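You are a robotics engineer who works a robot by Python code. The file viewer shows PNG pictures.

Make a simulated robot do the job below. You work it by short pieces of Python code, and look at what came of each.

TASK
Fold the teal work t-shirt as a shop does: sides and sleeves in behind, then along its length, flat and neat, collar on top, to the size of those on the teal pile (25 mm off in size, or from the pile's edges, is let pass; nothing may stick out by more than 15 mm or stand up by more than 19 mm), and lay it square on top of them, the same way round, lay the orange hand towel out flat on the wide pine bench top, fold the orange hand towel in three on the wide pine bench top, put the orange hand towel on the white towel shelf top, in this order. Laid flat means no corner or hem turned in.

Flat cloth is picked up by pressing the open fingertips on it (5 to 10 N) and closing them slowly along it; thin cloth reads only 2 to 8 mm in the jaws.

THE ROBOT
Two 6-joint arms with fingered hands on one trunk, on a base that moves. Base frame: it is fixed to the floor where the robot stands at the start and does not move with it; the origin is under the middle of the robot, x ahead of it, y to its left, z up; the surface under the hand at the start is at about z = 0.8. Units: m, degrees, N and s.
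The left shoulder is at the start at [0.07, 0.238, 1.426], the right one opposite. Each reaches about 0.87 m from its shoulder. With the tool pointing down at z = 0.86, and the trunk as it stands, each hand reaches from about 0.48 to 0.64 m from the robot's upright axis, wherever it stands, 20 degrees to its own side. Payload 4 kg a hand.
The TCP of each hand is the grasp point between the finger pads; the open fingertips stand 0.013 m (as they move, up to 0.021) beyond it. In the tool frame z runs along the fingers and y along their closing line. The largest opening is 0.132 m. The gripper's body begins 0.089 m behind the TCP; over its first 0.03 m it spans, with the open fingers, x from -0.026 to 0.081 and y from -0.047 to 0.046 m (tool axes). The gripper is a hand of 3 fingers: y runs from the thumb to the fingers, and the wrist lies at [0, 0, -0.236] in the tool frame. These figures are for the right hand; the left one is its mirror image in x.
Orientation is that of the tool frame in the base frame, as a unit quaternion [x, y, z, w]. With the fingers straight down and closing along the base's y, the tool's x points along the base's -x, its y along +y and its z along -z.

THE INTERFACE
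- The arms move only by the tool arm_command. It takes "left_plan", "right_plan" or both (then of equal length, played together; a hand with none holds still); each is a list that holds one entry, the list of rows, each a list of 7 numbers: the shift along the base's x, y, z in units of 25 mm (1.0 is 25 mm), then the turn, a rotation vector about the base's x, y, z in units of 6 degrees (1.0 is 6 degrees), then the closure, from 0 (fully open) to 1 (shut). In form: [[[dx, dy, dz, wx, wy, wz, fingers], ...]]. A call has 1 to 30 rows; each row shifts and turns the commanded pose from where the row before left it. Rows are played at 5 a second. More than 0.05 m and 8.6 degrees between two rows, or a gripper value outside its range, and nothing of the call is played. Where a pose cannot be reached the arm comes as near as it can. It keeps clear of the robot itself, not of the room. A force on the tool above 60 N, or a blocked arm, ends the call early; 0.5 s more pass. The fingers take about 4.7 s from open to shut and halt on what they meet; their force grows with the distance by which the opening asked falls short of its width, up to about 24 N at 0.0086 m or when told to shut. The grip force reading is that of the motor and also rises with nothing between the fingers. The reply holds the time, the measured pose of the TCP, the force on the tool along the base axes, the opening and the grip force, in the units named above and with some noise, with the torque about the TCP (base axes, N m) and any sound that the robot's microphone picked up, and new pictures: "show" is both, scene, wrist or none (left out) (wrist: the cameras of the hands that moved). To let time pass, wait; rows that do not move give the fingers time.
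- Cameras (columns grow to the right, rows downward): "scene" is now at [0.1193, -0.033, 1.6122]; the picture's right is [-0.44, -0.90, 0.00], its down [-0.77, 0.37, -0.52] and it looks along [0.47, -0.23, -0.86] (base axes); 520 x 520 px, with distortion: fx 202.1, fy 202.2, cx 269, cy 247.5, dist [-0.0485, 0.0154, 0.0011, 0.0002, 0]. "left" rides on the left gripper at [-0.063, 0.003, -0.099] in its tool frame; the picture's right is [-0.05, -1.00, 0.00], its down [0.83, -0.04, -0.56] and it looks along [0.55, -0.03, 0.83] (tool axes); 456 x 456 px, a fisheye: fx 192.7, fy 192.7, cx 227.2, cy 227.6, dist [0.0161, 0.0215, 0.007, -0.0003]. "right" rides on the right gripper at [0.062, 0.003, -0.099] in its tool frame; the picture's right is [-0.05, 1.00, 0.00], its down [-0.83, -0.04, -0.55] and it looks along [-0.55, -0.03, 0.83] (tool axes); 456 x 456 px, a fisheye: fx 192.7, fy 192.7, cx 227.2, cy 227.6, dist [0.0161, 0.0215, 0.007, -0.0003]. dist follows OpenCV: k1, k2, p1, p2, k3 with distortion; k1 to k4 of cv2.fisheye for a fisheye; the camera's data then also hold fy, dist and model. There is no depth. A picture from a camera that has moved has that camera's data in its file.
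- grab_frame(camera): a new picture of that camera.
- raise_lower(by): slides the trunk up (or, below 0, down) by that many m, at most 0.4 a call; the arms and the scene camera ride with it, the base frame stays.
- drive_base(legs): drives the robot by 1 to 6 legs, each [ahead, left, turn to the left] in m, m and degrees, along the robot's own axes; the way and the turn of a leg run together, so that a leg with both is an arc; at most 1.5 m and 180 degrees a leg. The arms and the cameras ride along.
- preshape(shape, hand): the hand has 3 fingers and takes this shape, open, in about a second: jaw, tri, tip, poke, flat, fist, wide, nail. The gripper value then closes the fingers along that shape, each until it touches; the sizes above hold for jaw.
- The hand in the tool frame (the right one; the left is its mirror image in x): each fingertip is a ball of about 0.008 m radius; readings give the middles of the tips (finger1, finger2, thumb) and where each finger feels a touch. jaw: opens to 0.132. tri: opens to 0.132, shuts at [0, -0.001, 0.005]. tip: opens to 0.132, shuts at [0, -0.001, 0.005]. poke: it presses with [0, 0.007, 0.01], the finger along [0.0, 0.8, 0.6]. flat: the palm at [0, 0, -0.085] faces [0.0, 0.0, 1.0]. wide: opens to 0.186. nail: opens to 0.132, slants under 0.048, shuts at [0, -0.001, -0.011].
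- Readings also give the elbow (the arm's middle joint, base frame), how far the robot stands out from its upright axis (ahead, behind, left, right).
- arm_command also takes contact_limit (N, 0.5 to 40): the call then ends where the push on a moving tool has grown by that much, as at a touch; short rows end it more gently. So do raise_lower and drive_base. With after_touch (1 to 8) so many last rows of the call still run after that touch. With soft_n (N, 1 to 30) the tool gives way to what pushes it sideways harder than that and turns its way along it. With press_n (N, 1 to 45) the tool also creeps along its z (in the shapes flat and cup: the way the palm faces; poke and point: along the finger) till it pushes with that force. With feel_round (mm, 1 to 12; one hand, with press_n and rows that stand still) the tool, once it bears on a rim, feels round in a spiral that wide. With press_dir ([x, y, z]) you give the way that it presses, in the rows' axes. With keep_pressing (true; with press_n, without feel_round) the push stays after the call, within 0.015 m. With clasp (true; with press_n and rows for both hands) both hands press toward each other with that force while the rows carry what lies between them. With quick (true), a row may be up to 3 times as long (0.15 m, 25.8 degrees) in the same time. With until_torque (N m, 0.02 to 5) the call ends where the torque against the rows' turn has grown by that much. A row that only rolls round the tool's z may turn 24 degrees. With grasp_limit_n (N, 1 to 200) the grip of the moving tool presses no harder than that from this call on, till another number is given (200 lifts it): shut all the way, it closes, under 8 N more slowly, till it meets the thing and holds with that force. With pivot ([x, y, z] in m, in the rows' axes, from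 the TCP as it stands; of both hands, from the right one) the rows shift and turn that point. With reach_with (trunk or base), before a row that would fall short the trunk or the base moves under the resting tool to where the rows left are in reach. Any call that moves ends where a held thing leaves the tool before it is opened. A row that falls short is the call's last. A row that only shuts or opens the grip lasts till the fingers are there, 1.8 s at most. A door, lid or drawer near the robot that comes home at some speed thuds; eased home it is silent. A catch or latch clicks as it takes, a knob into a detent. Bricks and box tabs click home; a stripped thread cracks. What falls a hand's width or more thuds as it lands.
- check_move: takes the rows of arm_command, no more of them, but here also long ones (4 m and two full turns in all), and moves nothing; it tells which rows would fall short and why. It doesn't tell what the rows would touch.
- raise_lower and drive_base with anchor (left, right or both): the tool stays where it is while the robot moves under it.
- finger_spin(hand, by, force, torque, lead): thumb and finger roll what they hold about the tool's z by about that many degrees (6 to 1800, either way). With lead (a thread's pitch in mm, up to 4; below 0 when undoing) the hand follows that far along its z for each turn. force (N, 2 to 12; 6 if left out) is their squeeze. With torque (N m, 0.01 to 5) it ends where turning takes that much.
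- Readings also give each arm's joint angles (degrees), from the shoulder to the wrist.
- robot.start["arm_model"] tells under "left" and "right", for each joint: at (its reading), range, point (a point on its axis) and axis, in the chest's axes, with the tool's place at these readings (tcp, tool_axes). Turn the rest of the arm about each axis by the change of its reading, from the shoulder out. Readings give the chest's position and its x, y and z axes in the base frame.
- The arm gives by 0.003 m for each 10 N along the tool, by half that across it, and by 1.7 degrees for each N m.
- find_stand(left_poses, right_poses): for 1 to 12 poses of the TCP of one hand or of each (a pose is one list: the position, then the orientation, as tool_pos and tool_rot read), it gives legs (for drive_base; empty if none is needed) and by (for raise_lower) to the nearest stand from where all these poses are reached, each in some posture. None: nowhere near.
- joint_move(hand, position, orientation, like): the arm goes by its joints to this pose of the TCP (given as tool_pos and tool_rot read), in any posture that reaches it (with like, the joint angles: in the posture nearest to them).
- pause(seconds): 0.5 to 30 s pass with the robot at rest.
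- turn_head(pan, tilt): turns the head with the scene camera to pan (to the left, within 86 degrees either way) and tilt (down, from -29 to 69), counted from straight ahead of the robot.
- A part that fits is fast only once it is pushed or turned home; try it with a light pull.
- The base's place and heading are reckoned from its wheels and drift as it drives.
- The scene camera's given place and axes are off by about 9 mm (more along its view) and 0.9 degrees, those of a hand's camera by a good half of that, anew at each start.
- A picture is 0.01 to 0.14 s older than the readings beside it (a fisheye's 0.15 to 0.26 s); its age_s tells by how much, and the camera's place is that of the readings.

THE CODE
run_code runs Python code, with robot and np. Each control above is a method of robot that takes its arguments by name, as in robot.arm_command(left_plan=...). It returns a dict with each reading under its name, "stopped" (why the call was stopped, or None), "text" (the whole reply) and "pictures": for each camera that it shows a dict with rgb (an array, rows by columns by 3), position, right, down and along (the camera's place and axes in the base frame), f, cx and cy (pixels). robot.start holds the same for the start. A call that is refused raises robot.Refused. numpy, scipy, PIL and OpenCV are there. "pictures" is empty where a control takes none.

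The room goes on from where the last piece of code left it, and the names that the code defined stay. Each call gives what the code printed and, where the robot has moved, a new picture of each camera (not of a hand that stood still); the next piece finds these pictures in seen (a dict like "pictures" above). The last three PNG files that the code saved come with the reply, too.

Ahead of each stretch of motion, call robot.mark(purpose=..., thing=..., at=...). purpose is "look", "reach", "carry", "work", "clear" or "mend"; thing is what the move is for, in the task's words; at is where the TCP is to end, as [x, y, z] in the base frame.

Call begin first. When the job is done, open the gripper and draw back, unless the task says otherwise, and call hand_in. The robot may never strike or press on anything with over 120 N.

Request:
begin()

```text
The code runs in /workdir/runs/start0.
t: 0.0
left_tool_pos: [0.3142, 0.3259, 1.3948]
left_tool_rot: [0.0, 1.0, 0.0, 0.0]
left_ft_force: [0.0, 0.0, 0.0]
left_torque: [0.0, 0.0, 0.0]
left_grip_width: 0.1318
left_gripper_force: 0.0
left_shape: jaw
left_fingertips: [[-0.0122, 0.0733, 0.0048], [0.012, 0.0739, 0.0057], [-0.0001, -0.0747, 0.004]]
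left_joint angles: [18.6, 143.0, 0.0, 128.6, -35.9, 77.1, -67.4]
left_elbow: [0.017, 0.431, 1.679]
right_tool_pos: [0.3945, -0.4423, 1.3952]
right_tool_rot: [-0.001, 1.0, 0.0, 0.0]
right_ft_force: [0.0, 0.0, 0.0]
right_torque: [0.0, 0.0, 0.0]
right_grip_width: 0.1318
right_gripper_force: 0.1
right_shape: jaw
right_fingertips: [[0.012, 0.0751, 0.0056], [-0.0119, 0.0739, 0.0051], [-0.0001, -0.0755, 0.0034]]
right_joint angles: [6.0, 130.0, 0.0, 105.2, -49.8, 86.1, 101.5]
right_elbow: [0.078, -0.483, 1.635]
trunk travel left (down, up): [-0.872, 0.068]
robot x, y, heading: [-0.0009, 0.0011, -0.2]
stands out: [0.44, 0.24, 0.51, 0.56]
chest position: [0.0018, -0.0004, 1.426]
chest axes: [[1.0, 0.0, -0.0013], [0.0, 1.0, 0.0003], [0.0013, -0.0003, 1.0]]
head pan, tilt: [-25.8, 58.7]
at 0 s; pictures: scene, right, left
```

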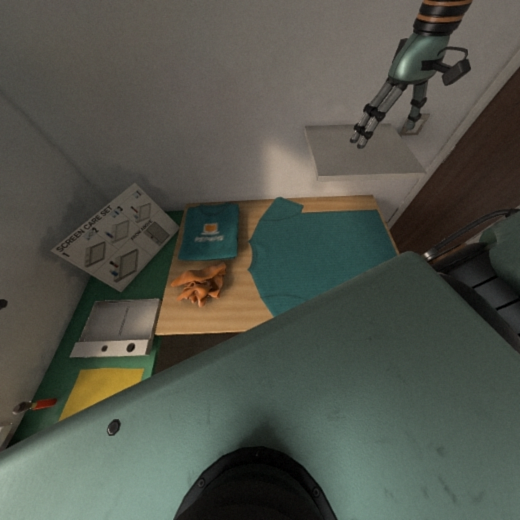

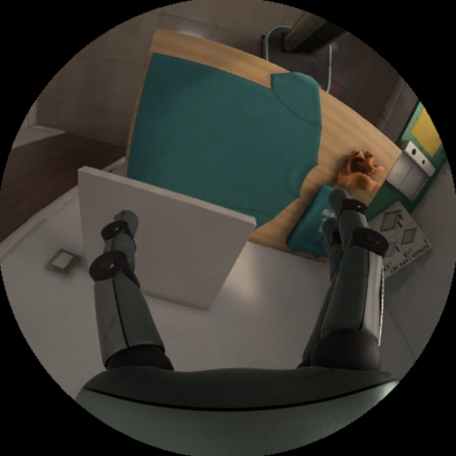

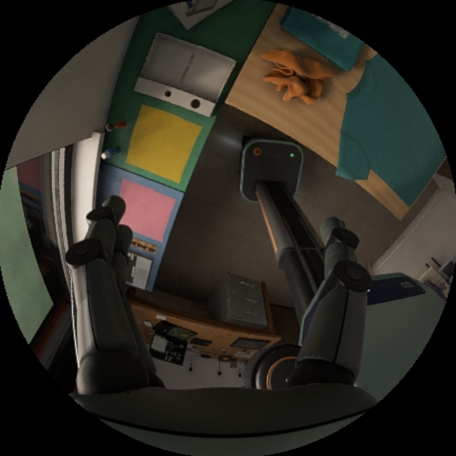

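```python
import json, cv2
from PIL import Image
s=robot.start
for k,v in s.items():
    if k not in('pictures','text'): print(k, v)
for k,p in s['pictures'].items():
    print(k,{a:b for a,b in p.items() if a!='rgb'})
    Image.fromarray(p['rgb']).resize((1300,1300),Image.LANCZOS).save(f'big_{k}.png')
print([m for m in dir(robot) if not m.startswith('_')])
```

```text
stopped None
t 0.0
left_tool_pos [0.3142, 0.3259, 1.3948]
left_tool_rot [0.0, 1.0, 0.0, 0.0]
left_ft_force [0.0, 0.0, 0.0]
left_torque [0.0, 0.0, 0.0]
left_grip_width 0.1318
left_gripper_force 0.0
left_shape jaw
left_fingertips [[-0.0122, 0.0733, 0.0048], [0.012, 0.0739, 0.0057], [-0.0001, -0.0747, 0.004]]
left_joint angles [18.6, 143.0, 0.0, 128.6, -35.9, 77.1, -67.4]
left_elbow [0.017, 0.431, 1.679]
right_tool_pos [0.3945, -0.4423, 1.3952]
right_tool_rot [-0.001, 1.0, 0.0, 0.0]
right_ft_force [0.0, 0.0, 0.0]
right_torque [0.0, 0.0, 0.0]
right_grip_width 0.1318
right_gripper_force 0.1
right_shape jaw
right_fingertips [[0.012, 0.0751, 0.0056], [-0.0119, 0.0739, 0.0051], [-0.0001, -0.0755, 0.0034]]
right_joint angles [6.0, 130.0, 0.0, 105.2, -49.8, 86.1, 101.5]
right_elbow [0.078, -0.483, 1.635]
trunk travel left (down, up) [-0.872, 0.068]
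robot x, y, heading [-0.0009, 0.0011, -0.2]
stands out [0.44, 0.24, 0.51, 0.56]
chest position [0.0018, -0.0004, 1.426]
chest axes [[1.0, 0.0, -0.0013], [0.0, 1.0, 0.0003], [0.0013, -0.0003, 1.0]]
head pan, tilt [-25.8, 58.7]
arm_model {'left': {'at': [18.61, 142.98, 0.0, 128.61, -35.87, 77.08, -67.36], 'range': [[-66.0, 170.0], [-23.0, 147.0], [0.0, 0.0], [2.0, 144.0], [-164.0, 164.0], [-115.0, 115.0], [-172.0, 172.0]], 'point': [[0.0682, 0.1683, 0.0005], [0.0682, 0.2381, 0.0004], [0.0436, 0.296, 0.0732], [0.0145, 0.4312, 0.2524], [0.1171, 0.4073, 0.2537], [0.3101, 0.3267, 0.2062], [0.3102, 0.3267, 0.1512]], 'axis': [[0.0, -1.0, 0.0003], [0.9473, 0.0001, 0.3204], [0.0, 0.0, 0.0], [0.1929, 0.7982, -0.5707], [-0.8998, 0.3758, 0.2215], [0.3856, 0.9227, 0.0009], [-0.0023, 0.0, 1.0]], 'slides': [False, False, False, False, False, False, False], 'tcp': [0.3106, 0.3267, -0.0302], 'tool_axes': [[-1.0, 0.0006, -0.0023], [0.0006, 1.0, 0.0], [0.0023, 0.0, -1.0]]}, 'right': {'at': [5.97, 130.02, 0.0, 105.2, -49.75, 86.08, 101.53], 'range': [[-66.0, 170.0], [-23.0, 147.0], [0.0, 0.0], [2.0, 144.0], [-164.0, 164.0], [-115.0, 115.0], [-172.0, 172.0]], 'point': [[0.0682, -0.1674, 0.0006], [0.0682, -0.2372, 0.0006], [0.0617, -0.3109, 0.0621], [0.0763, -0.4826, 0.2088], [0.1808, -0.4845, 0.2214], [0.3904, -0.4414, 0.2072], [0.3906, -0.4414, 0.1522]], 'axis': [[0.0, -1.0, 0.0003], [-0.9945, 0.0, -0.1052], [0.0, 0.0, 0.0], [-0.0805, 0.6433, 0.7613], [0.9774, 0.2007, -0.0662], [-0.2012, 0.9796, -0.0004], [0.0023, 0.0001, -1.0]], 'slides': [False, False, False, False, False, False, False], 'tcp': [0.391, -0.4414, -0.0291], 'tool_axes': [[-1.0, -0.0013, -0.0023], [-0.0013, 1.0, 0.0001], [0.0023, 0.0001, -1.0]]}}
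scene {'position': array([ 0.1193, -0.033 ,  1.6122]), 'right': array([-4.356e-01, -9.001e-01,  3.000e-04]), 'down': array([-0.7702,  0.3726, -0.5177]), 'along': array([ 0.4659, -0.2257, -0.8555]), 'f': 202.1, 'cx': 269.0, 'cy': 247.5, 'fy': 202.2, 'dist': array([-0.0485,  0.0154,  0.0011,  0.0002,  0.    ]), 'model': 'radial', 'age_s': 0.024}
right {'position': array([ 0.332 , -0.439 ,  1.4942]), 'right': array([0.0512, 0.9987, 0.0015]), 'down': array([ 0.8303, -0.0434,  0.5556]), 'along': array([ 0.5549, -0.0272, -0.8314]), 'f': 192.7, 'cx': 227.2, 'cy': 227.6, 'fy': 192.7, 'dist': array([ 0.0161,  0.0215,  0.007 , -0.0003]), 'model': 'fisheye', 'age_s': 0.221}
left {'position': array([0.3774, 0.3283, 1.4944]), 'right': array([ 0.0507, -0.9987, -0.0012]), 'down': array([-0.8309, -0.0429,  0.5547]), 'along': array([-0.5541, -0.0272, -0.832 ]), 'f': 192.7, 'cx': 227.2, 'cy': 227.6, 'fy': 192.7, 'dist': array([ 0.0161,  0.0215,  0.007 , -0.0003]), 'model': 'fisheye', 'age_s': 0.223}
['Refused', 'start']
at 0 s; pictures: big_scene.png, big_right.png, big_left.png
```

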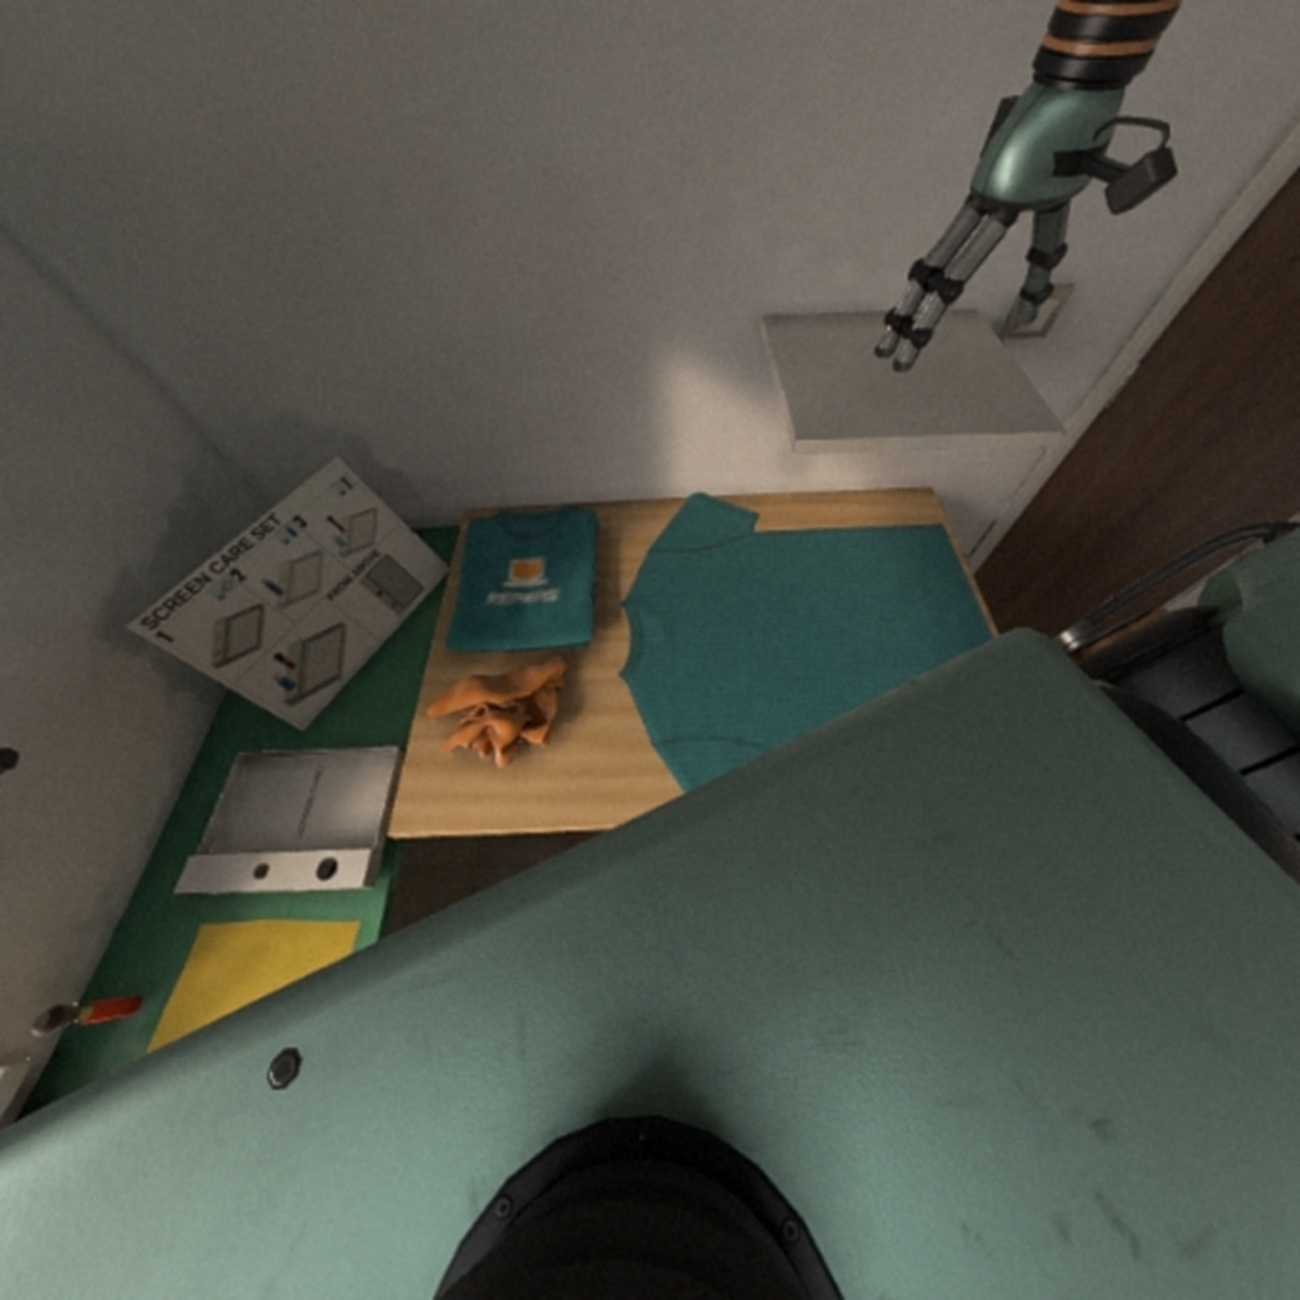

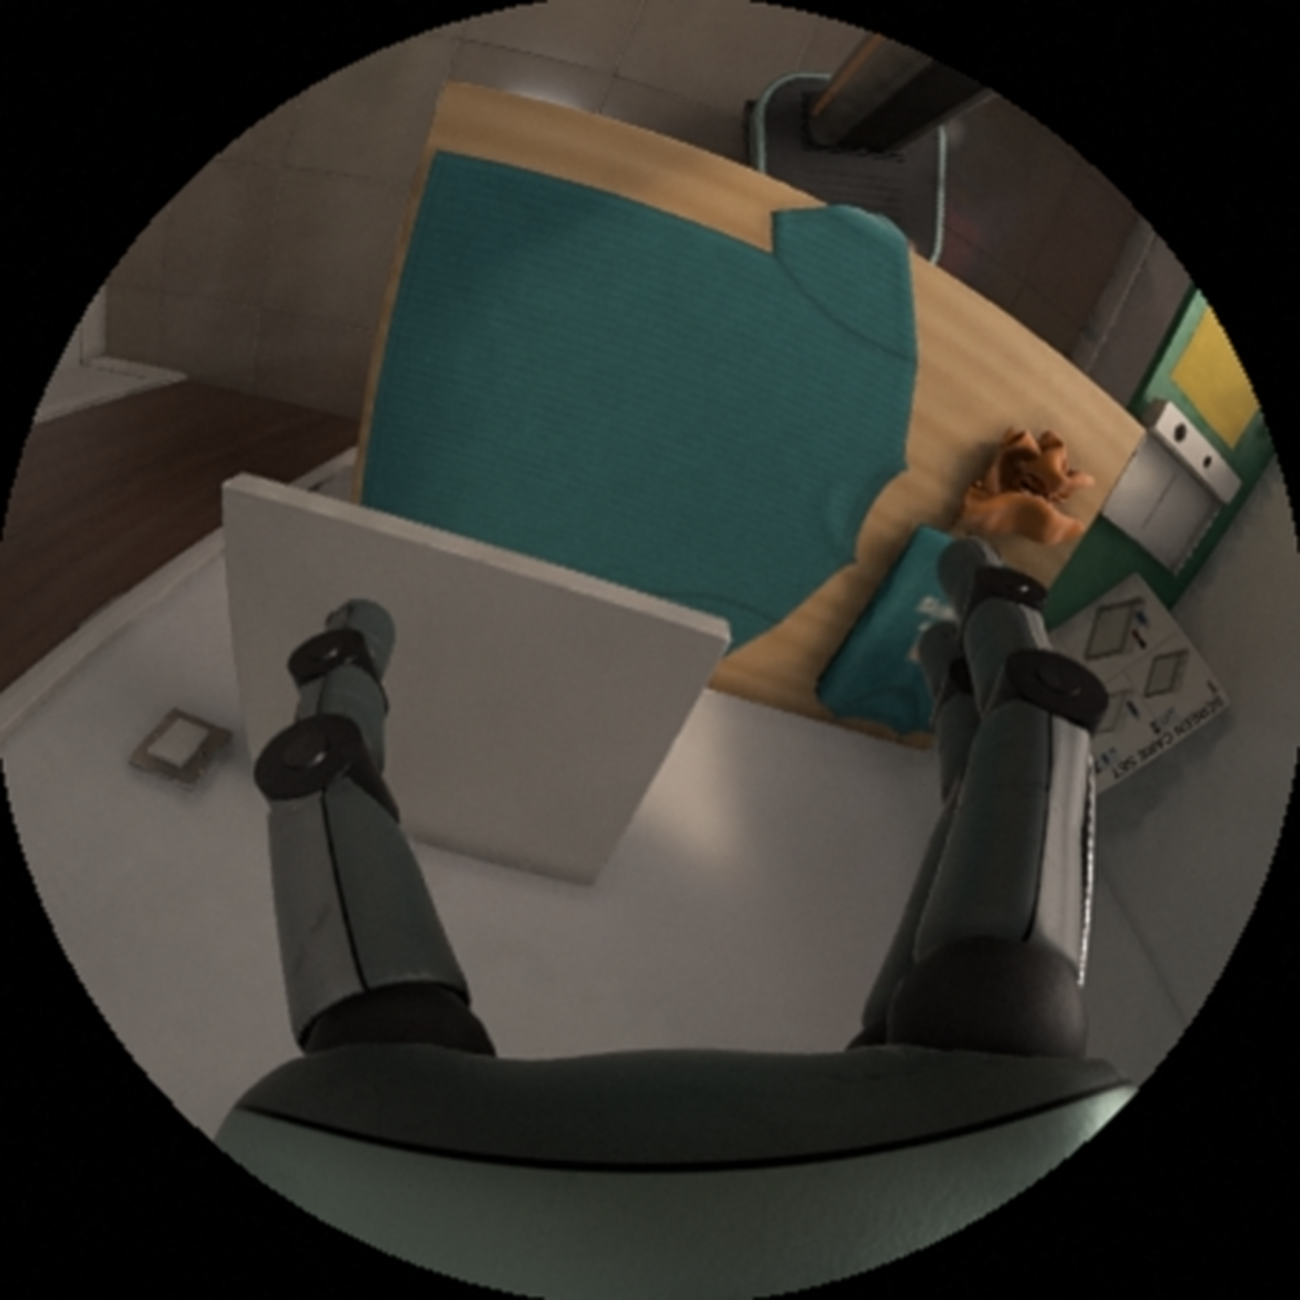

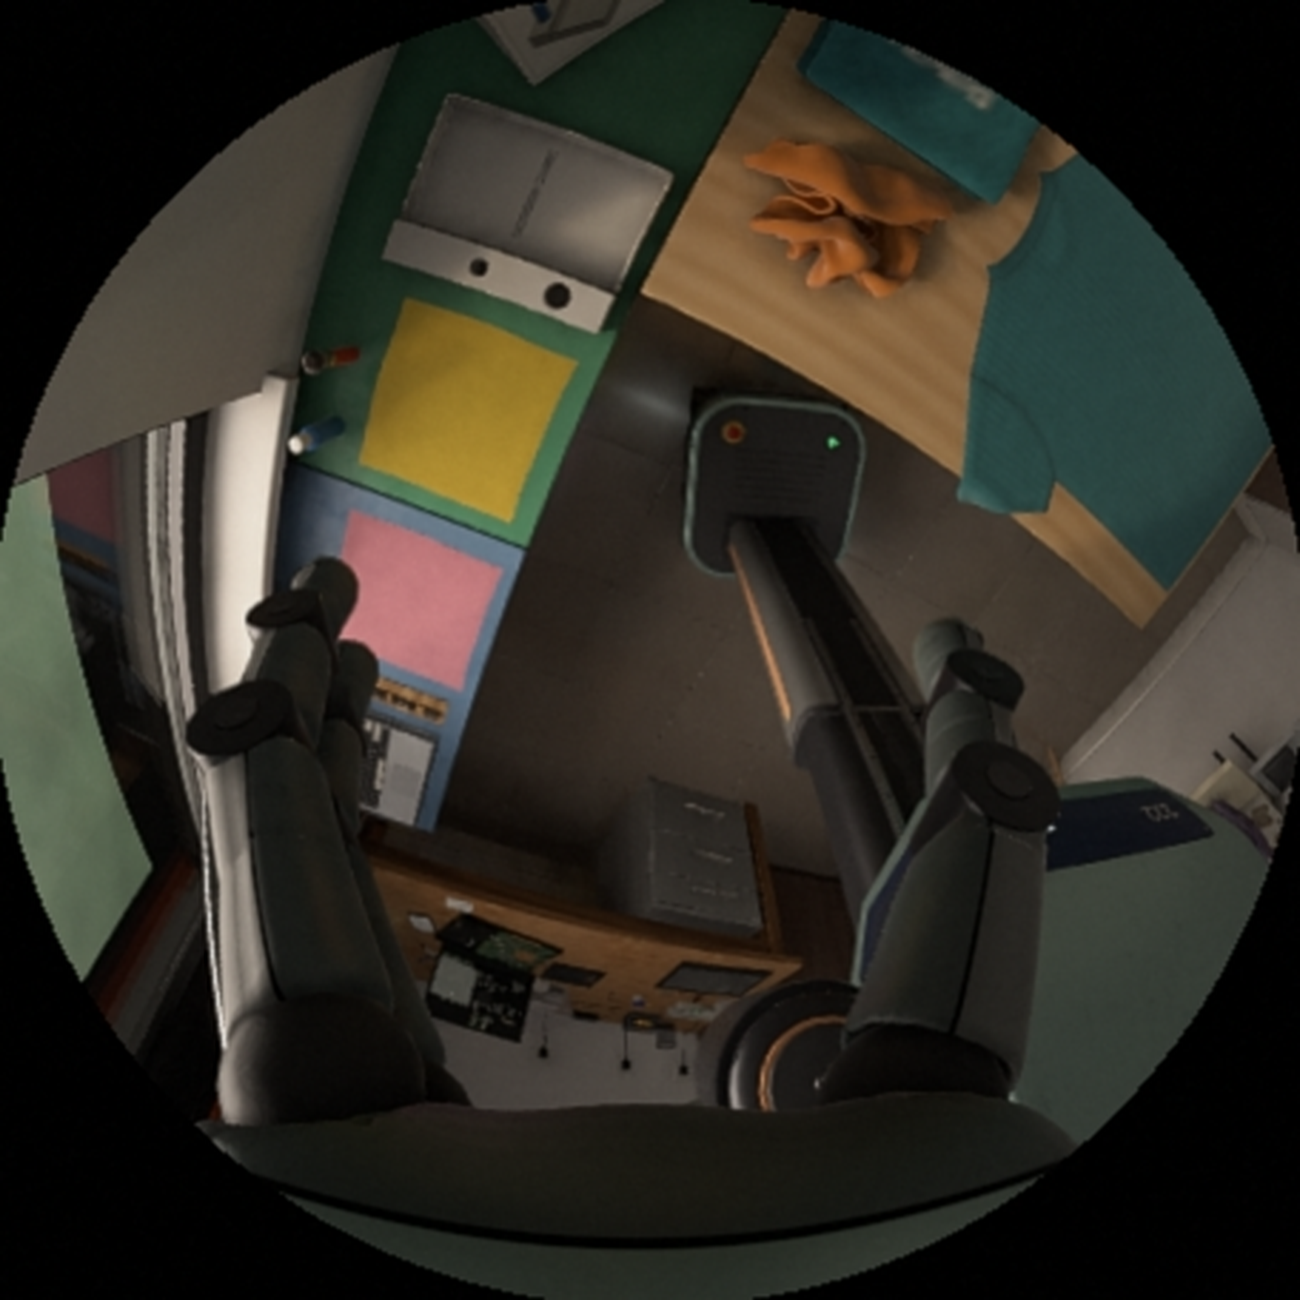

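```python
lib = r'''
import numpy as np, cv2
from PIL import Image, ImageDraw
from scipy.spatial.transform import Rotation as Rot
def camR(p):
    R=np.array([p['right'],p['down'],p['along']],float)
    u,s,vt=np.linalg.svd(R); return u@vt
def proj(p,P):
    P=np.asarray(P,float); sh=P.shape[:-1]; P=P.reshape(-1,3)
    c=(P-np.asarray(p['position']))@camR(p).T
    d=p['dist']; f=p['f']; fy=p.get('fy',f)
    if p['model']=='fisheye':
        r=np.hypot(c[:,0],c[:,1]); th=np.arctan2(r,c[:,2])
        td=th*(1+d[0]*th**2+d[1]*th**4+d[2]*th**6+d[3]*th**8)
        k=td/np.maximum(r,1e-9); x=c[:,0]*k; y=c[:,1]*k
        bad=th>1.3
    else:
        z=np.maximum(c[:,2],1e-6); a=c[:,0]/z; b=c[:,1]/z; r2=a*a+b*b
        k=1+d[0]*r2+d[1]*r2**2+d[4]*r2**3
        x=a*k+2*d[2]*a*b+d[3]*(r2+2*a*a); y=b*k+d[2]*(r2+2*b*b)+2*d[3]*a*b
        bad=(c[:,2]<=0.01)|(r2>5)
    uv=np.stack([f*x+p['cx'],fy*y+p['cy']],1); uv[bad]=-1000
    return uv.reshape(sh+(2,))
def ray(p,uv):
    uv=np.asarray(uv,float).reshape(-1,2); d=p['dist']
    x=(uv[:,0]-p['cx'])/p['f']; y=(uv[:,1]-p['cy'])/p.get('fy',p['f'])
    if p['model']=='fisheye':
        td=np.hypot(x,y); th=td.copy()
        for i in range(30):
            g=th*(1+d[0]*th**2+d[1]*th**4+d[2]*th**6+d[3]*th**8)-td
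            dg=1+3*d[0]*th**2+5*d[1]*th**4+7*d[2]*th**6+9*d[3]*th**8
            th-=g/dg
        k=np.sin(th)/np.maximum(td,1e-9); c=np.stack([x*k,y*k,np.cos(th)],1)
    else:
        a=x.copy(); b=y.copy()
        for i in range(50):
            r2=a*a+b*b; k=1+d[0]*r2+d[1]*r2**2+d[4]*r2**3
            a=(x-2*d[2]*a*b-d[3]*(r2+2*a*a))/k; b=(y-d[2]*(r2+2*b*b)-2*d[3]*a*b)/k
        c=np.stack([a,b,np.ones_like(a)],1); c/=np.linalg.norm(c,axis=1)[:,None]
    return c@camR(p)
def onz(p,uv,z):
    r=ray(p,uv); o=np.asarray(p['position']); t=(z-o[2])/r[:,2]
    return o+r*t[:,None]
def tri(obs):
    A=np.zeros((3,3)); b=np.zeros(3); L=[]
    for p,uv in obs:
        r=ray(p,uv)[0]; M=np.eye(3)-np.outer(r,r); A+=M; b+=M@np.asarray(p['position']); L.append((M,np.asarray(p['position'])))
    X=np.linalg.solve(A,b)
    return X,[float(np.linalg.norm(M@(X-o))) for M,o in L]
'''
open('lib.py','w').write(lib); exec(lib)
np.set_printoptions(precision=4,suppress=True,linewidth=160)
P0=robot.start['pictures']
k=2.5; kr=1300/456
def U(x,y,k): return ((x+.5)/k-.5,(y+.5)/k-.5)
S,Rr,Lf=P0['scene'],P0['right'],P0['left']
pts={'bench near-left':[(S,U(388,838,k)),(Rr,U(1146,431,kr)),(Lf,U(641,292,kr))],
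'bench near-right':[(Rr,U(446,82,kr)),(Lf,U(1142,628,kr))],
'collar near':[(S,U(620,675,k)),(Rr,U(907,468,kr)),(Lf,U(988,266,kr))],
'collar far':[(S,U(621,603,k)),(Rr,U(857,563,kr)),(Lf,U(1041,174,kr))],
'hem near':[(Rr,U(436,151,kr)),(Lf,U(1168,590,kr))],
'shelf front-left top':[(S,U(796,439,k)),(Rr,U(724,639,kr))],
'shelf front-right top':[(S,U(1065,430,k)),(Rr,U(223,484,kr))],
'shelf back-left top':[(S,U(762,316,k)),(Rr,U(594,883,kr))],
'pile near right':[(S,U(592,641,k)),(Rr,U(920,526,kr)),(Lf,U(998,200,kr))],
}
for n,o in pts.items(): print(n,*tri(o))
for n,uv in {'far-left':(464,510),'far-right':(932,488),'near-left':(388,838),'hem far':(942,524),'armpit far':(754,532),'sleeve far a':(759,513),'sleeve far b':(697,492)}.items():
    print(n,onz(S,U(*uv,k),0.8))
```

```text
bench near-left [0.4158 0.3321 0.7921] [0.019243273165267256, 0.013399087729906192, 0.008087178085506392]
bench near-right [ 0.011  -0.6517  0.8025] [0.00517230575084097, 0.005172305750840842]
collar near [ 0.5142 -0.1021  0.7939] [0.015934245989009905, 0.009309476624499585, 0.008577474626108842]
collar far [ 0.6567 -0.1616  0.7946] [0.018343726846544086, 0.010633848671311922, 0.009199105685984555]
hem near [ 0.0977 -0.6696  0.8066] [0.007130861715339954, 0.00713086171533986]
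shelf front-left top [ 0.5249 -0.3998  1.1907] [0.003198622586323535, 0.0031986225863235352]
shelf front-right top [ 0.3841 -0.7231  1.1963] [0.0010190052125276952, 0.0010190052125276282]
shelf back-left top [ 0.7985 -0.5165  1.1939] [0.006210241925235656, 0.006210241925236013]
pile near right [ 0.5898 -0.0823  0.8214] [0.017631757505209157, 0.00873168942412198, 0.011579045193338808]
far-left [[1.0135 0.043  0.8   ]]
far-right [[ 0.6202 -0.9286  0.8   ]]
near-left [[0.4023 0.3098 0.8   ]]
hem far [[ 0.5262 -0.8743  0.8   ]]
armpit far [[ 0.6814 -0.4942  0.8   ]]
sleeve far a [[ 0.7232 -0.5316  0.8   ]]
sleeve far b [[ 0.8373 -0.4394  0.8   ]]
at 0 s; pictures: none, as the robot has not moved
```

```python
lib2=r'''
TH=np.radians(-22.2)
def setframe(th):
    global TH,EU,EV,RB
    TH=th; EU=np.array([np.cos(TH),np.sin(TH),0]); EV=np.array([-np.sin(TH),np.cos(TH),0]); RB=np.array([EU,EV,[0,0,1]]).T
setframe(TH)
def W(b): return np.asarray(b,float)@RB.T
def B(w): return np.asarray(w,float)@RB
def ortho(p,z=0.8,ur=(0.1,1.05),vr=(-0.75,0.6),res=0.001,grid=0.1,gain=1.5,name=None,marks=None,polys=None):
    us=np.arange(ur[1],ur[0],-res); vs=np.arange(vr[1],vr[0],-res)
    V,Uu=np.meshgrid(vs,us); P=W(np.stack([Uu,V,np.full_like(V,z)],-1))
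    uv=proj(p,P).astype(np.float32)
    im=cv2.remap(p['rgb'],uv[...,0],uv[...,1],cv2.INTER_CUBIC)
    im=np.clip(im.astype(float)*gain,0,255).astype(np.uint8)
    I=Image.fromarray(im); d=ImageDraw.Draw(I,'RGBA')
    if grid:
        for u in np.arange(np.ceil(ur[0]/grid)*grid,ur[1],grid):
            y=(ur[1]-u)/res; d.line([(0,y),(I.width,y)],fill=(255,255,255,60)); d.text((2,y),f'{u:.2f}',fill=(255,255,0,255))
        for v in np.arange(np.ceil(vr[0]/grid)*grid,vr[1],grid):
            x=(vr[1]-v)/res; d.line([(x,0),(x,I.height)],fill=(255,255,255,60)); d.text((x+2,2),f'{v:.2f}',fill=(255,255,0,255))
    for m in (marks or []):
        x=(vr[1]-m[1])/res; y=(ur[1]-m[0])/res; d.ellipse([x-3,y-3,x+3,y+3],outline=(255,0,0,255))
    for pl in (polys or []):
        q=[((vr[1]-m[1])/res,(ur[1]-m[0])/res) for m in pl]; d.line(q+[q[0]],fill=(255,0,0,200))
    if name: I.save(name)
    return I
def big(p,name,box=None,k=None,gain=1.4):
    im=np.clip(p['rgb'].astype(float)*gain,0,255).astype(np.uint8); I=Image.fromarray(im)
    if box is None: box=(0,0,I.width,I.height)
    I=I.crop(box)
    if k is None: k=max(1,int(1100/max(I.size)))
    I=I.resize((int(I.width*k),int(I.height*k)),Image.BICUBIC); d=ImageDraw.Draw(I,'RGBA')
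    st=20 if k>=3.5 else 50
    for x in range((box[0]//st+1)*st,box[2],st):
        X=(x-box[0]+.5)*k; d.line([(X,0),(X,8)],fill=(255,255,0,255)); d.text((X+2,8),str(x),fill=(255,255,0,255))
    for y in range((box[1]//st+1)*st,box[3],st):
        Y=(y-box[1]+.5)*k; d.line([(0,Y),(8,Y)],fill=(255,255,0,255)); d.text((10,Y-5),str(y),fill=(255,255,0,255))
    I.save(name); return I
'''
open('lib2.py','w').write(lib2); exec(lib2)
for n,p in P0.items(): ortho(p,name=f'o_{n}.png')
```

```text
at 0 s; pictures: o_scene.png, o_right.png, o_left.png
```

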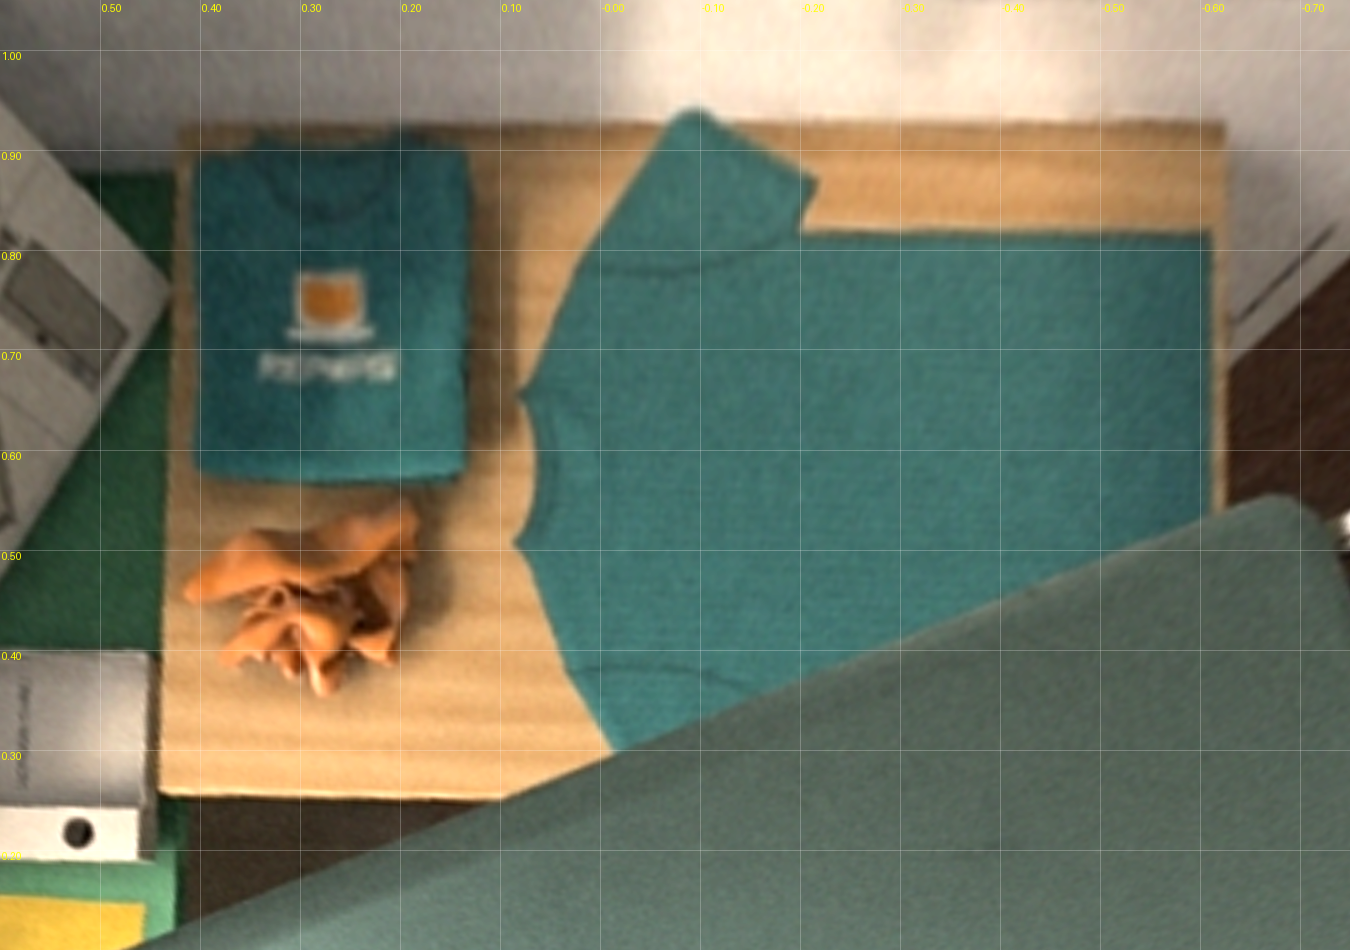

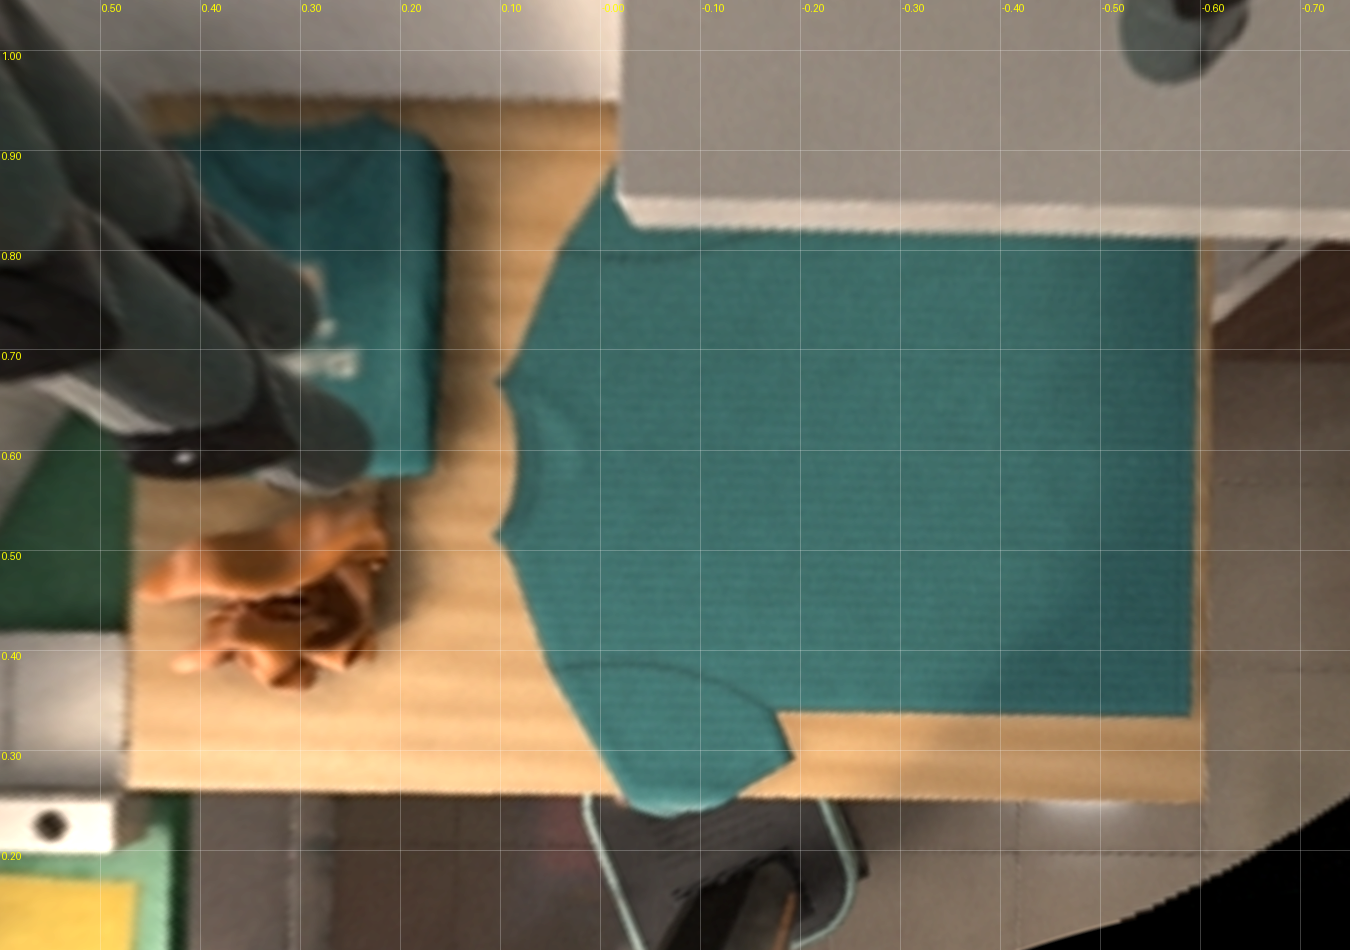

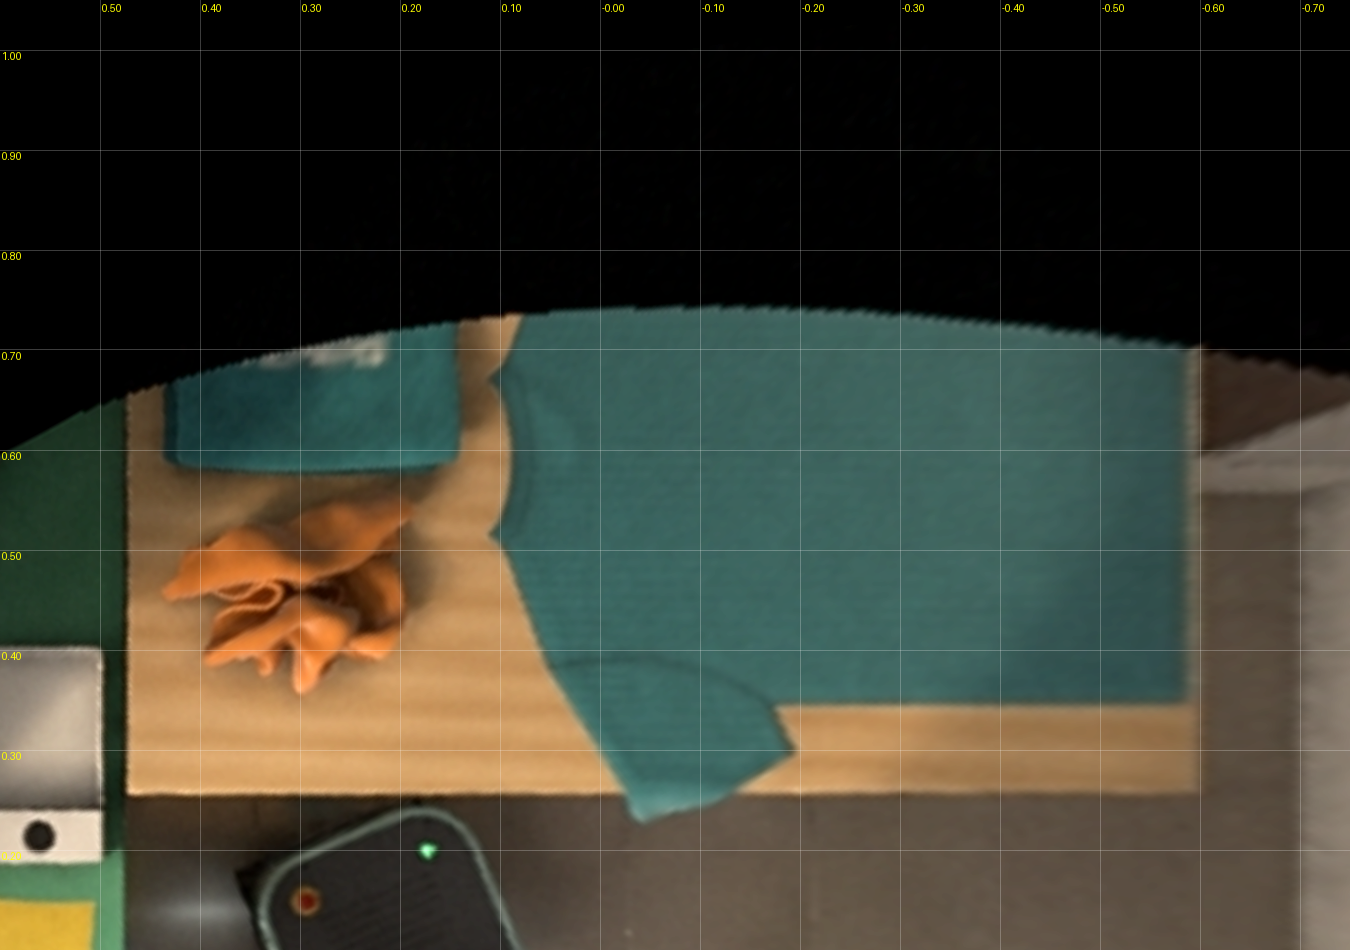

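```python
def avg_frame(cam,n=6):
    fs=[robot.grab_frame(camera=cam) for i in range(n)]
    ps=[f['pictures'][cam] for f in fs]
    p=dict(ps[-1]); p['rgb']=np.clip(np.mean([q['rgb'].astype(float) for q in ps],0)+.5,0,255).astype(np.uint8)
    for k in('position','right','down','along'): p[k]=np.mean([q[k] for q in ps],0)
    return p
A0={c:avg_frame(c) for c in('scene','left','right')}
for c in A0: print(c,A0[c]['position'],A0[c]['along'])
big(A0['scene'],'a.png',box=(120,280,300,400),gain=4)
big(A0['left'],'b.png',box=(150,60,420,330),gain=3.5)
ortho(A0['left'],z=0.0,ur=(-1.2,0.6),vr=(-1.2,1.0),res=0.002,gain=3,name='c.png',grid=0.2)
```

```text
scene [ 0.1193 -0.033   1.6122] [ 0.4659 -0.2257 -0.8555]
left [0.3774 0.3283 1.4944] [-0.5541 -0.0272 -0.832 ]
right [ 0.332  -0.439   1.4942] [ 0.5549 -0.0272 -0.8314]
at 0 s; pictures: a.png, b.png, c.png
```

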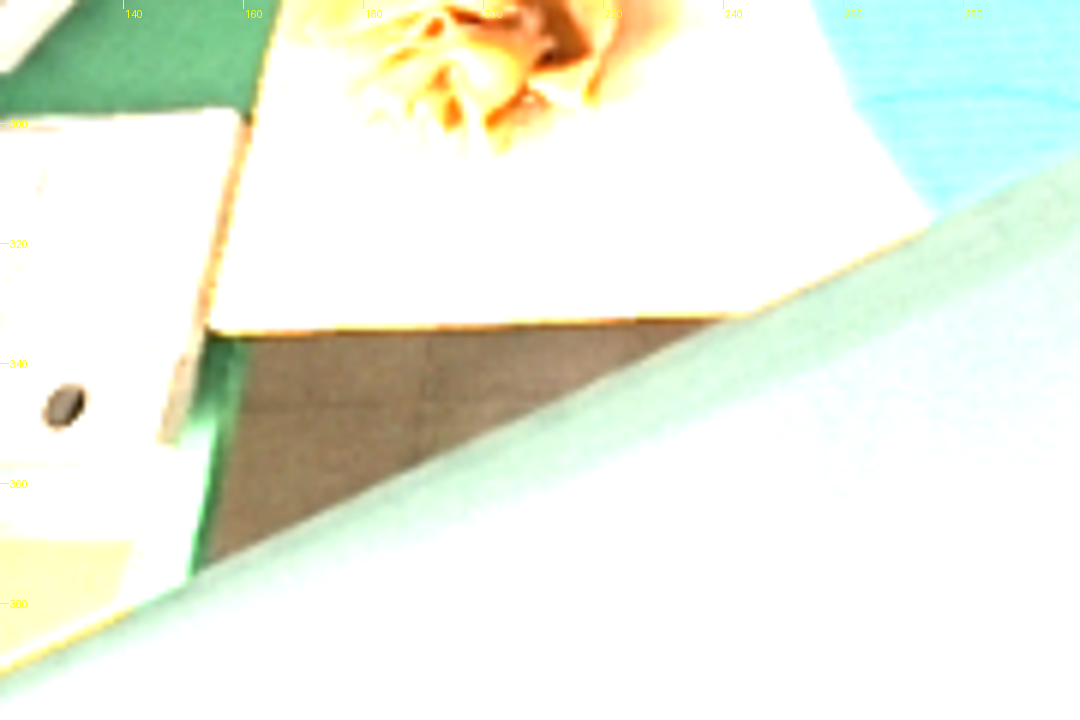

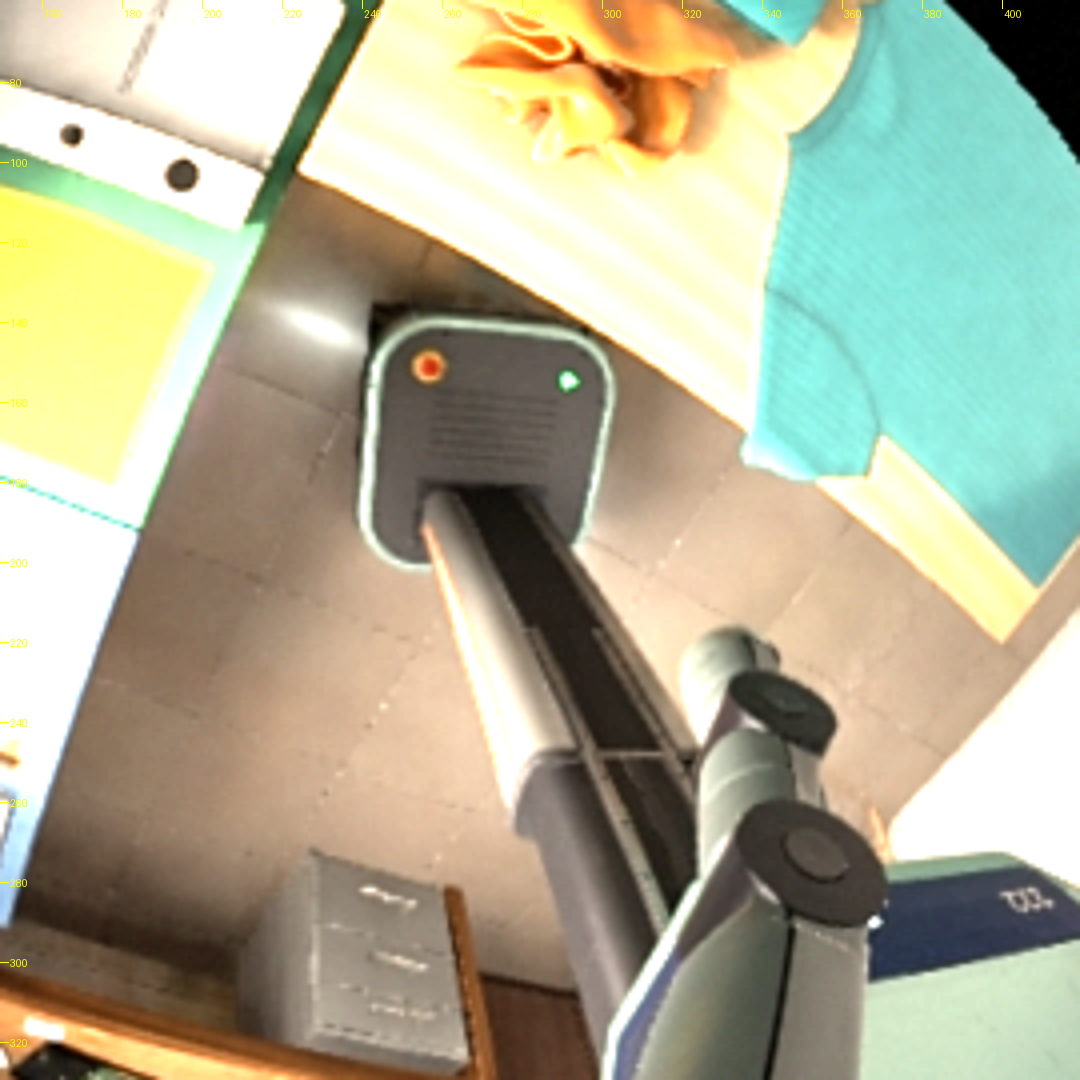

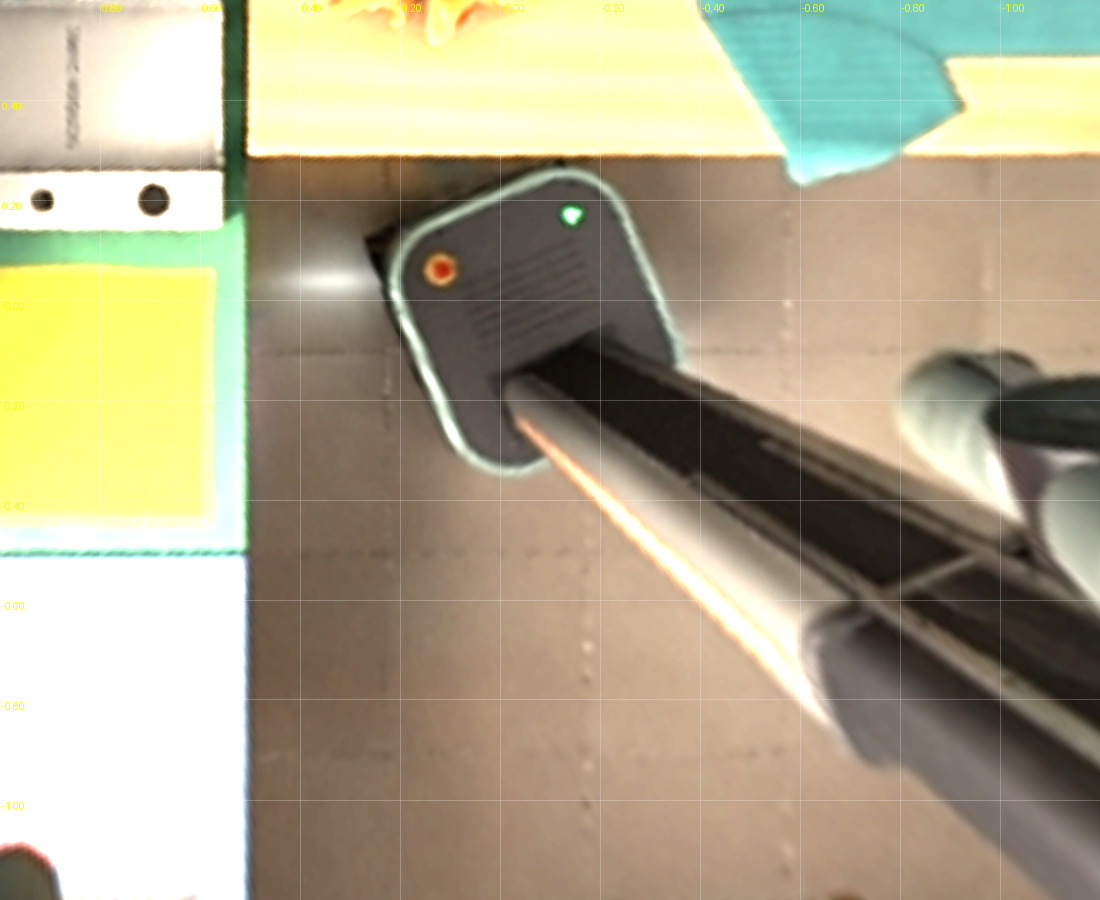

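```python
import os
print(os.cpu_count())
lib3=r'''
AM=robot.start['arm_model']
JI=[0,1,3,4,5,6]
def _rot(a,t):
    K=np.array([[0,-a[2],a[1]],[a[2],0,-a[0]],[-a[1],a[0],0]]); return np.eye(3)+np.sin(t)*K+(1-np.cos(t))*K@K
MD={h:dict(at=np.array(m['at']),rng=np.array(m['range']),pt=np.array(m['point']),ax=np.array([np.array(a)/max(np.linalg.norm(a),1e-9) for a in m['axis']]),tcp=np.array(m['tcp']),R=np.array(m['tool_axes']).T) for h,m in AM.items()}
def fk(h,q):
    m=MD[h]; R=np.eye(3); t=np.zeros(3); pts=[]; axs=[]
    for i in range(7):
        pts.append(R@m['pt'][i]+t); axs.append(R@m['ax'][i])
        if i==2: continue
        Ri=_rot(m['ax'][i],np.radians(q[i]-m['at'][i])); ti=m['pt'][i]-Ri@m['pt'][i]
        t=R@ti+t; R=R@Ri
    return R@m['tcp']+t,R@m['R'],np.array(pts),np.array(axs)
def ik(h,p,Rt,q0,it=60):
    m=MD[h]; q=np.array(q0,float)
    for k in range(it):
        x,R,pts,axs=fk(h,q); e=np.r_[p-x,0.25*Rot.from_matrix(Rt@R.T).as_rotvec()]
        if np.linalg.norm(e)<2e-4: break
        J=np.array([np.r_[np.cross(axs[i],x-pts[i]),0.25*axs[i]] for i in JI]).T
        dq=J.T@np.linalg.solve(J@J.T+2e-4*np.eye(6),e); n=np.abs(dq).max()
        if n>0.4: dq*=0.4/n
        q[JI]+=np.degrees(dq); q=np.clip(q,m['rng'][:,0],m['rng'][:,1])
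    return q,np.linalg.norm(e)
def ik_all(h,p,Rt):
    out=[]
    for a in ([20,20,0,80],[20,135,0,100]):
        for w in ([0,60,0],[0,-60,0],[90,70,90],[-90,70,-90],[90,-70,-90],[-90,-70,90],[0,60,150],[0,60,-150],[0,-60,150],[0,-60,-150]):
            q,e=ik(h,p,Rt,a+w)
            if e<1e-3 and not any(np.abs(q-o).max()<3 for o in out): out.append(q)
    return out
def margin(h,q):
    r=MD[h]['rng']; return min(min(q[i]-r[i,0],r[i,1]-q[i]) for i in JI)
def Rz(d): return Rot.from_euler('z',d,degrees=True).as_matrix()
def Ry(d): return Rot.from_euler('y',d,degrees=True).as_matrix()
def Rx(d): return Rot.from_euler('x',d,degrees=True).as_matrix()
DOWN=np.diag([-1.,1,-1])
def ori(h,yaw=0,fwd=0,left=0):
    # bench axes. yaw 0: camera on the robot's side, closing along v; fwd: fingertips lean to +u; left: lean to +v
    return Rx(left)@Ry(-fwd)@Rz(yaw+(180 if h=='left' else 0))@DOWN
def tochest(pb,Rb,base,zs):
    Rc=Rz(base[2]); return Rc.T@(np.array(pb,float)-np.array([base[0],base[1],zs])),Rc.T@Rb
'''
open('lib3.py','w').write(lib3); exec(lib3)
for h in('left','right'):
    x,R,pts,axs=fk(h,[0]*7); print(h,x,'\n',R,'\n',pts)
def show(h,pb,Rb,base,zs):
    p,R=tochest(pb,Rb,base,zs)
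    for q in ik_all(h,p,R):
        x,_,pts,_=fk(h,q); Rc=Rz(base[2]); o=np.array([base[0],base[1],zs])
        print('  ',h,np.round(q[JI]),'m',round(margin(h,q)),'elbow',np.round(Rc@pts[3]+o,2),'wrist',np.round(Rc@pts[5]+o,2))
for yaw in(0,180):
    print('yaw',yaw)
    show('left',[0.28,-0.06,0.815],ori('left',yaw),(0,-0.31,0),1.35)
    show('right',[0.355,-0.56,0.815],ori('right',yaw),(0,-0.31,0),1.35)
```

```text
2
left [ 0.0694  0.2378 -0.8721] 
 [[-0.      1.      0.0014]
 [ 1.      0.     -0.0004]
 [-0.0004  0.0014 -1.    ]] 
 [[ 0.0682  0.1683  0.0005]
 [ 0.0682  0.2381  0.0004]
 [ 0.0683  0.2381 -0.0958]
 [ 0.0985  0.238  -0.3202]
 [ 0.0687  0.238  -0.4212]
 [ 0.069   0.2379 -0.6357]
 [ 0.0691  0.2379 -0.6907]]
right [ 0.0691 -0.2375 -0.8716] 
 [[-0.      1.      0.0011]
 [ 1.      0.     -0.0005]
 [-0.0005  0.0011 -1.    ]] 
 [[ 0.0682 -0.1674  0.0006]
 [ 0.0682 -0.2372  0.0006]
 [ 0.0683 -0.2372 -0.0956]
 [ 0.0985 -0.2373 -0.3199]
 [ 0.0687 -0.2373 -0.4208]
 [ 0.069  -0.2374 -0.6353]
 [ 0.0689 -0.2374 -0.6903]]
yaw 0
   left [-24.   4. 121.   3. -96. -88.] m 19 elbow [-0.04 -0.05  1.05] wrist [ 0.28 -0.06  1.05]
   right [-11.   3. 110.   3. -99. -89.] m 16 elbow [ 0.04 -0.56  1.03] wrist [ 0.36 -0.56  1.05]
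yaw 180
   left [-24.   4. 121.   3. -96.  92.] m 19 elbow [-0.04 -0.05  1.05] wrist [ 0.28 -0.06  1.05]
   right [-11.   3. 110.   3. -99.  91.] m 16 elbow [ 0.04 -0.56  1.03] wrist [ 0.36 -0.56  1.05]
at 0 s; pictures: none, as the robot has not moved
```

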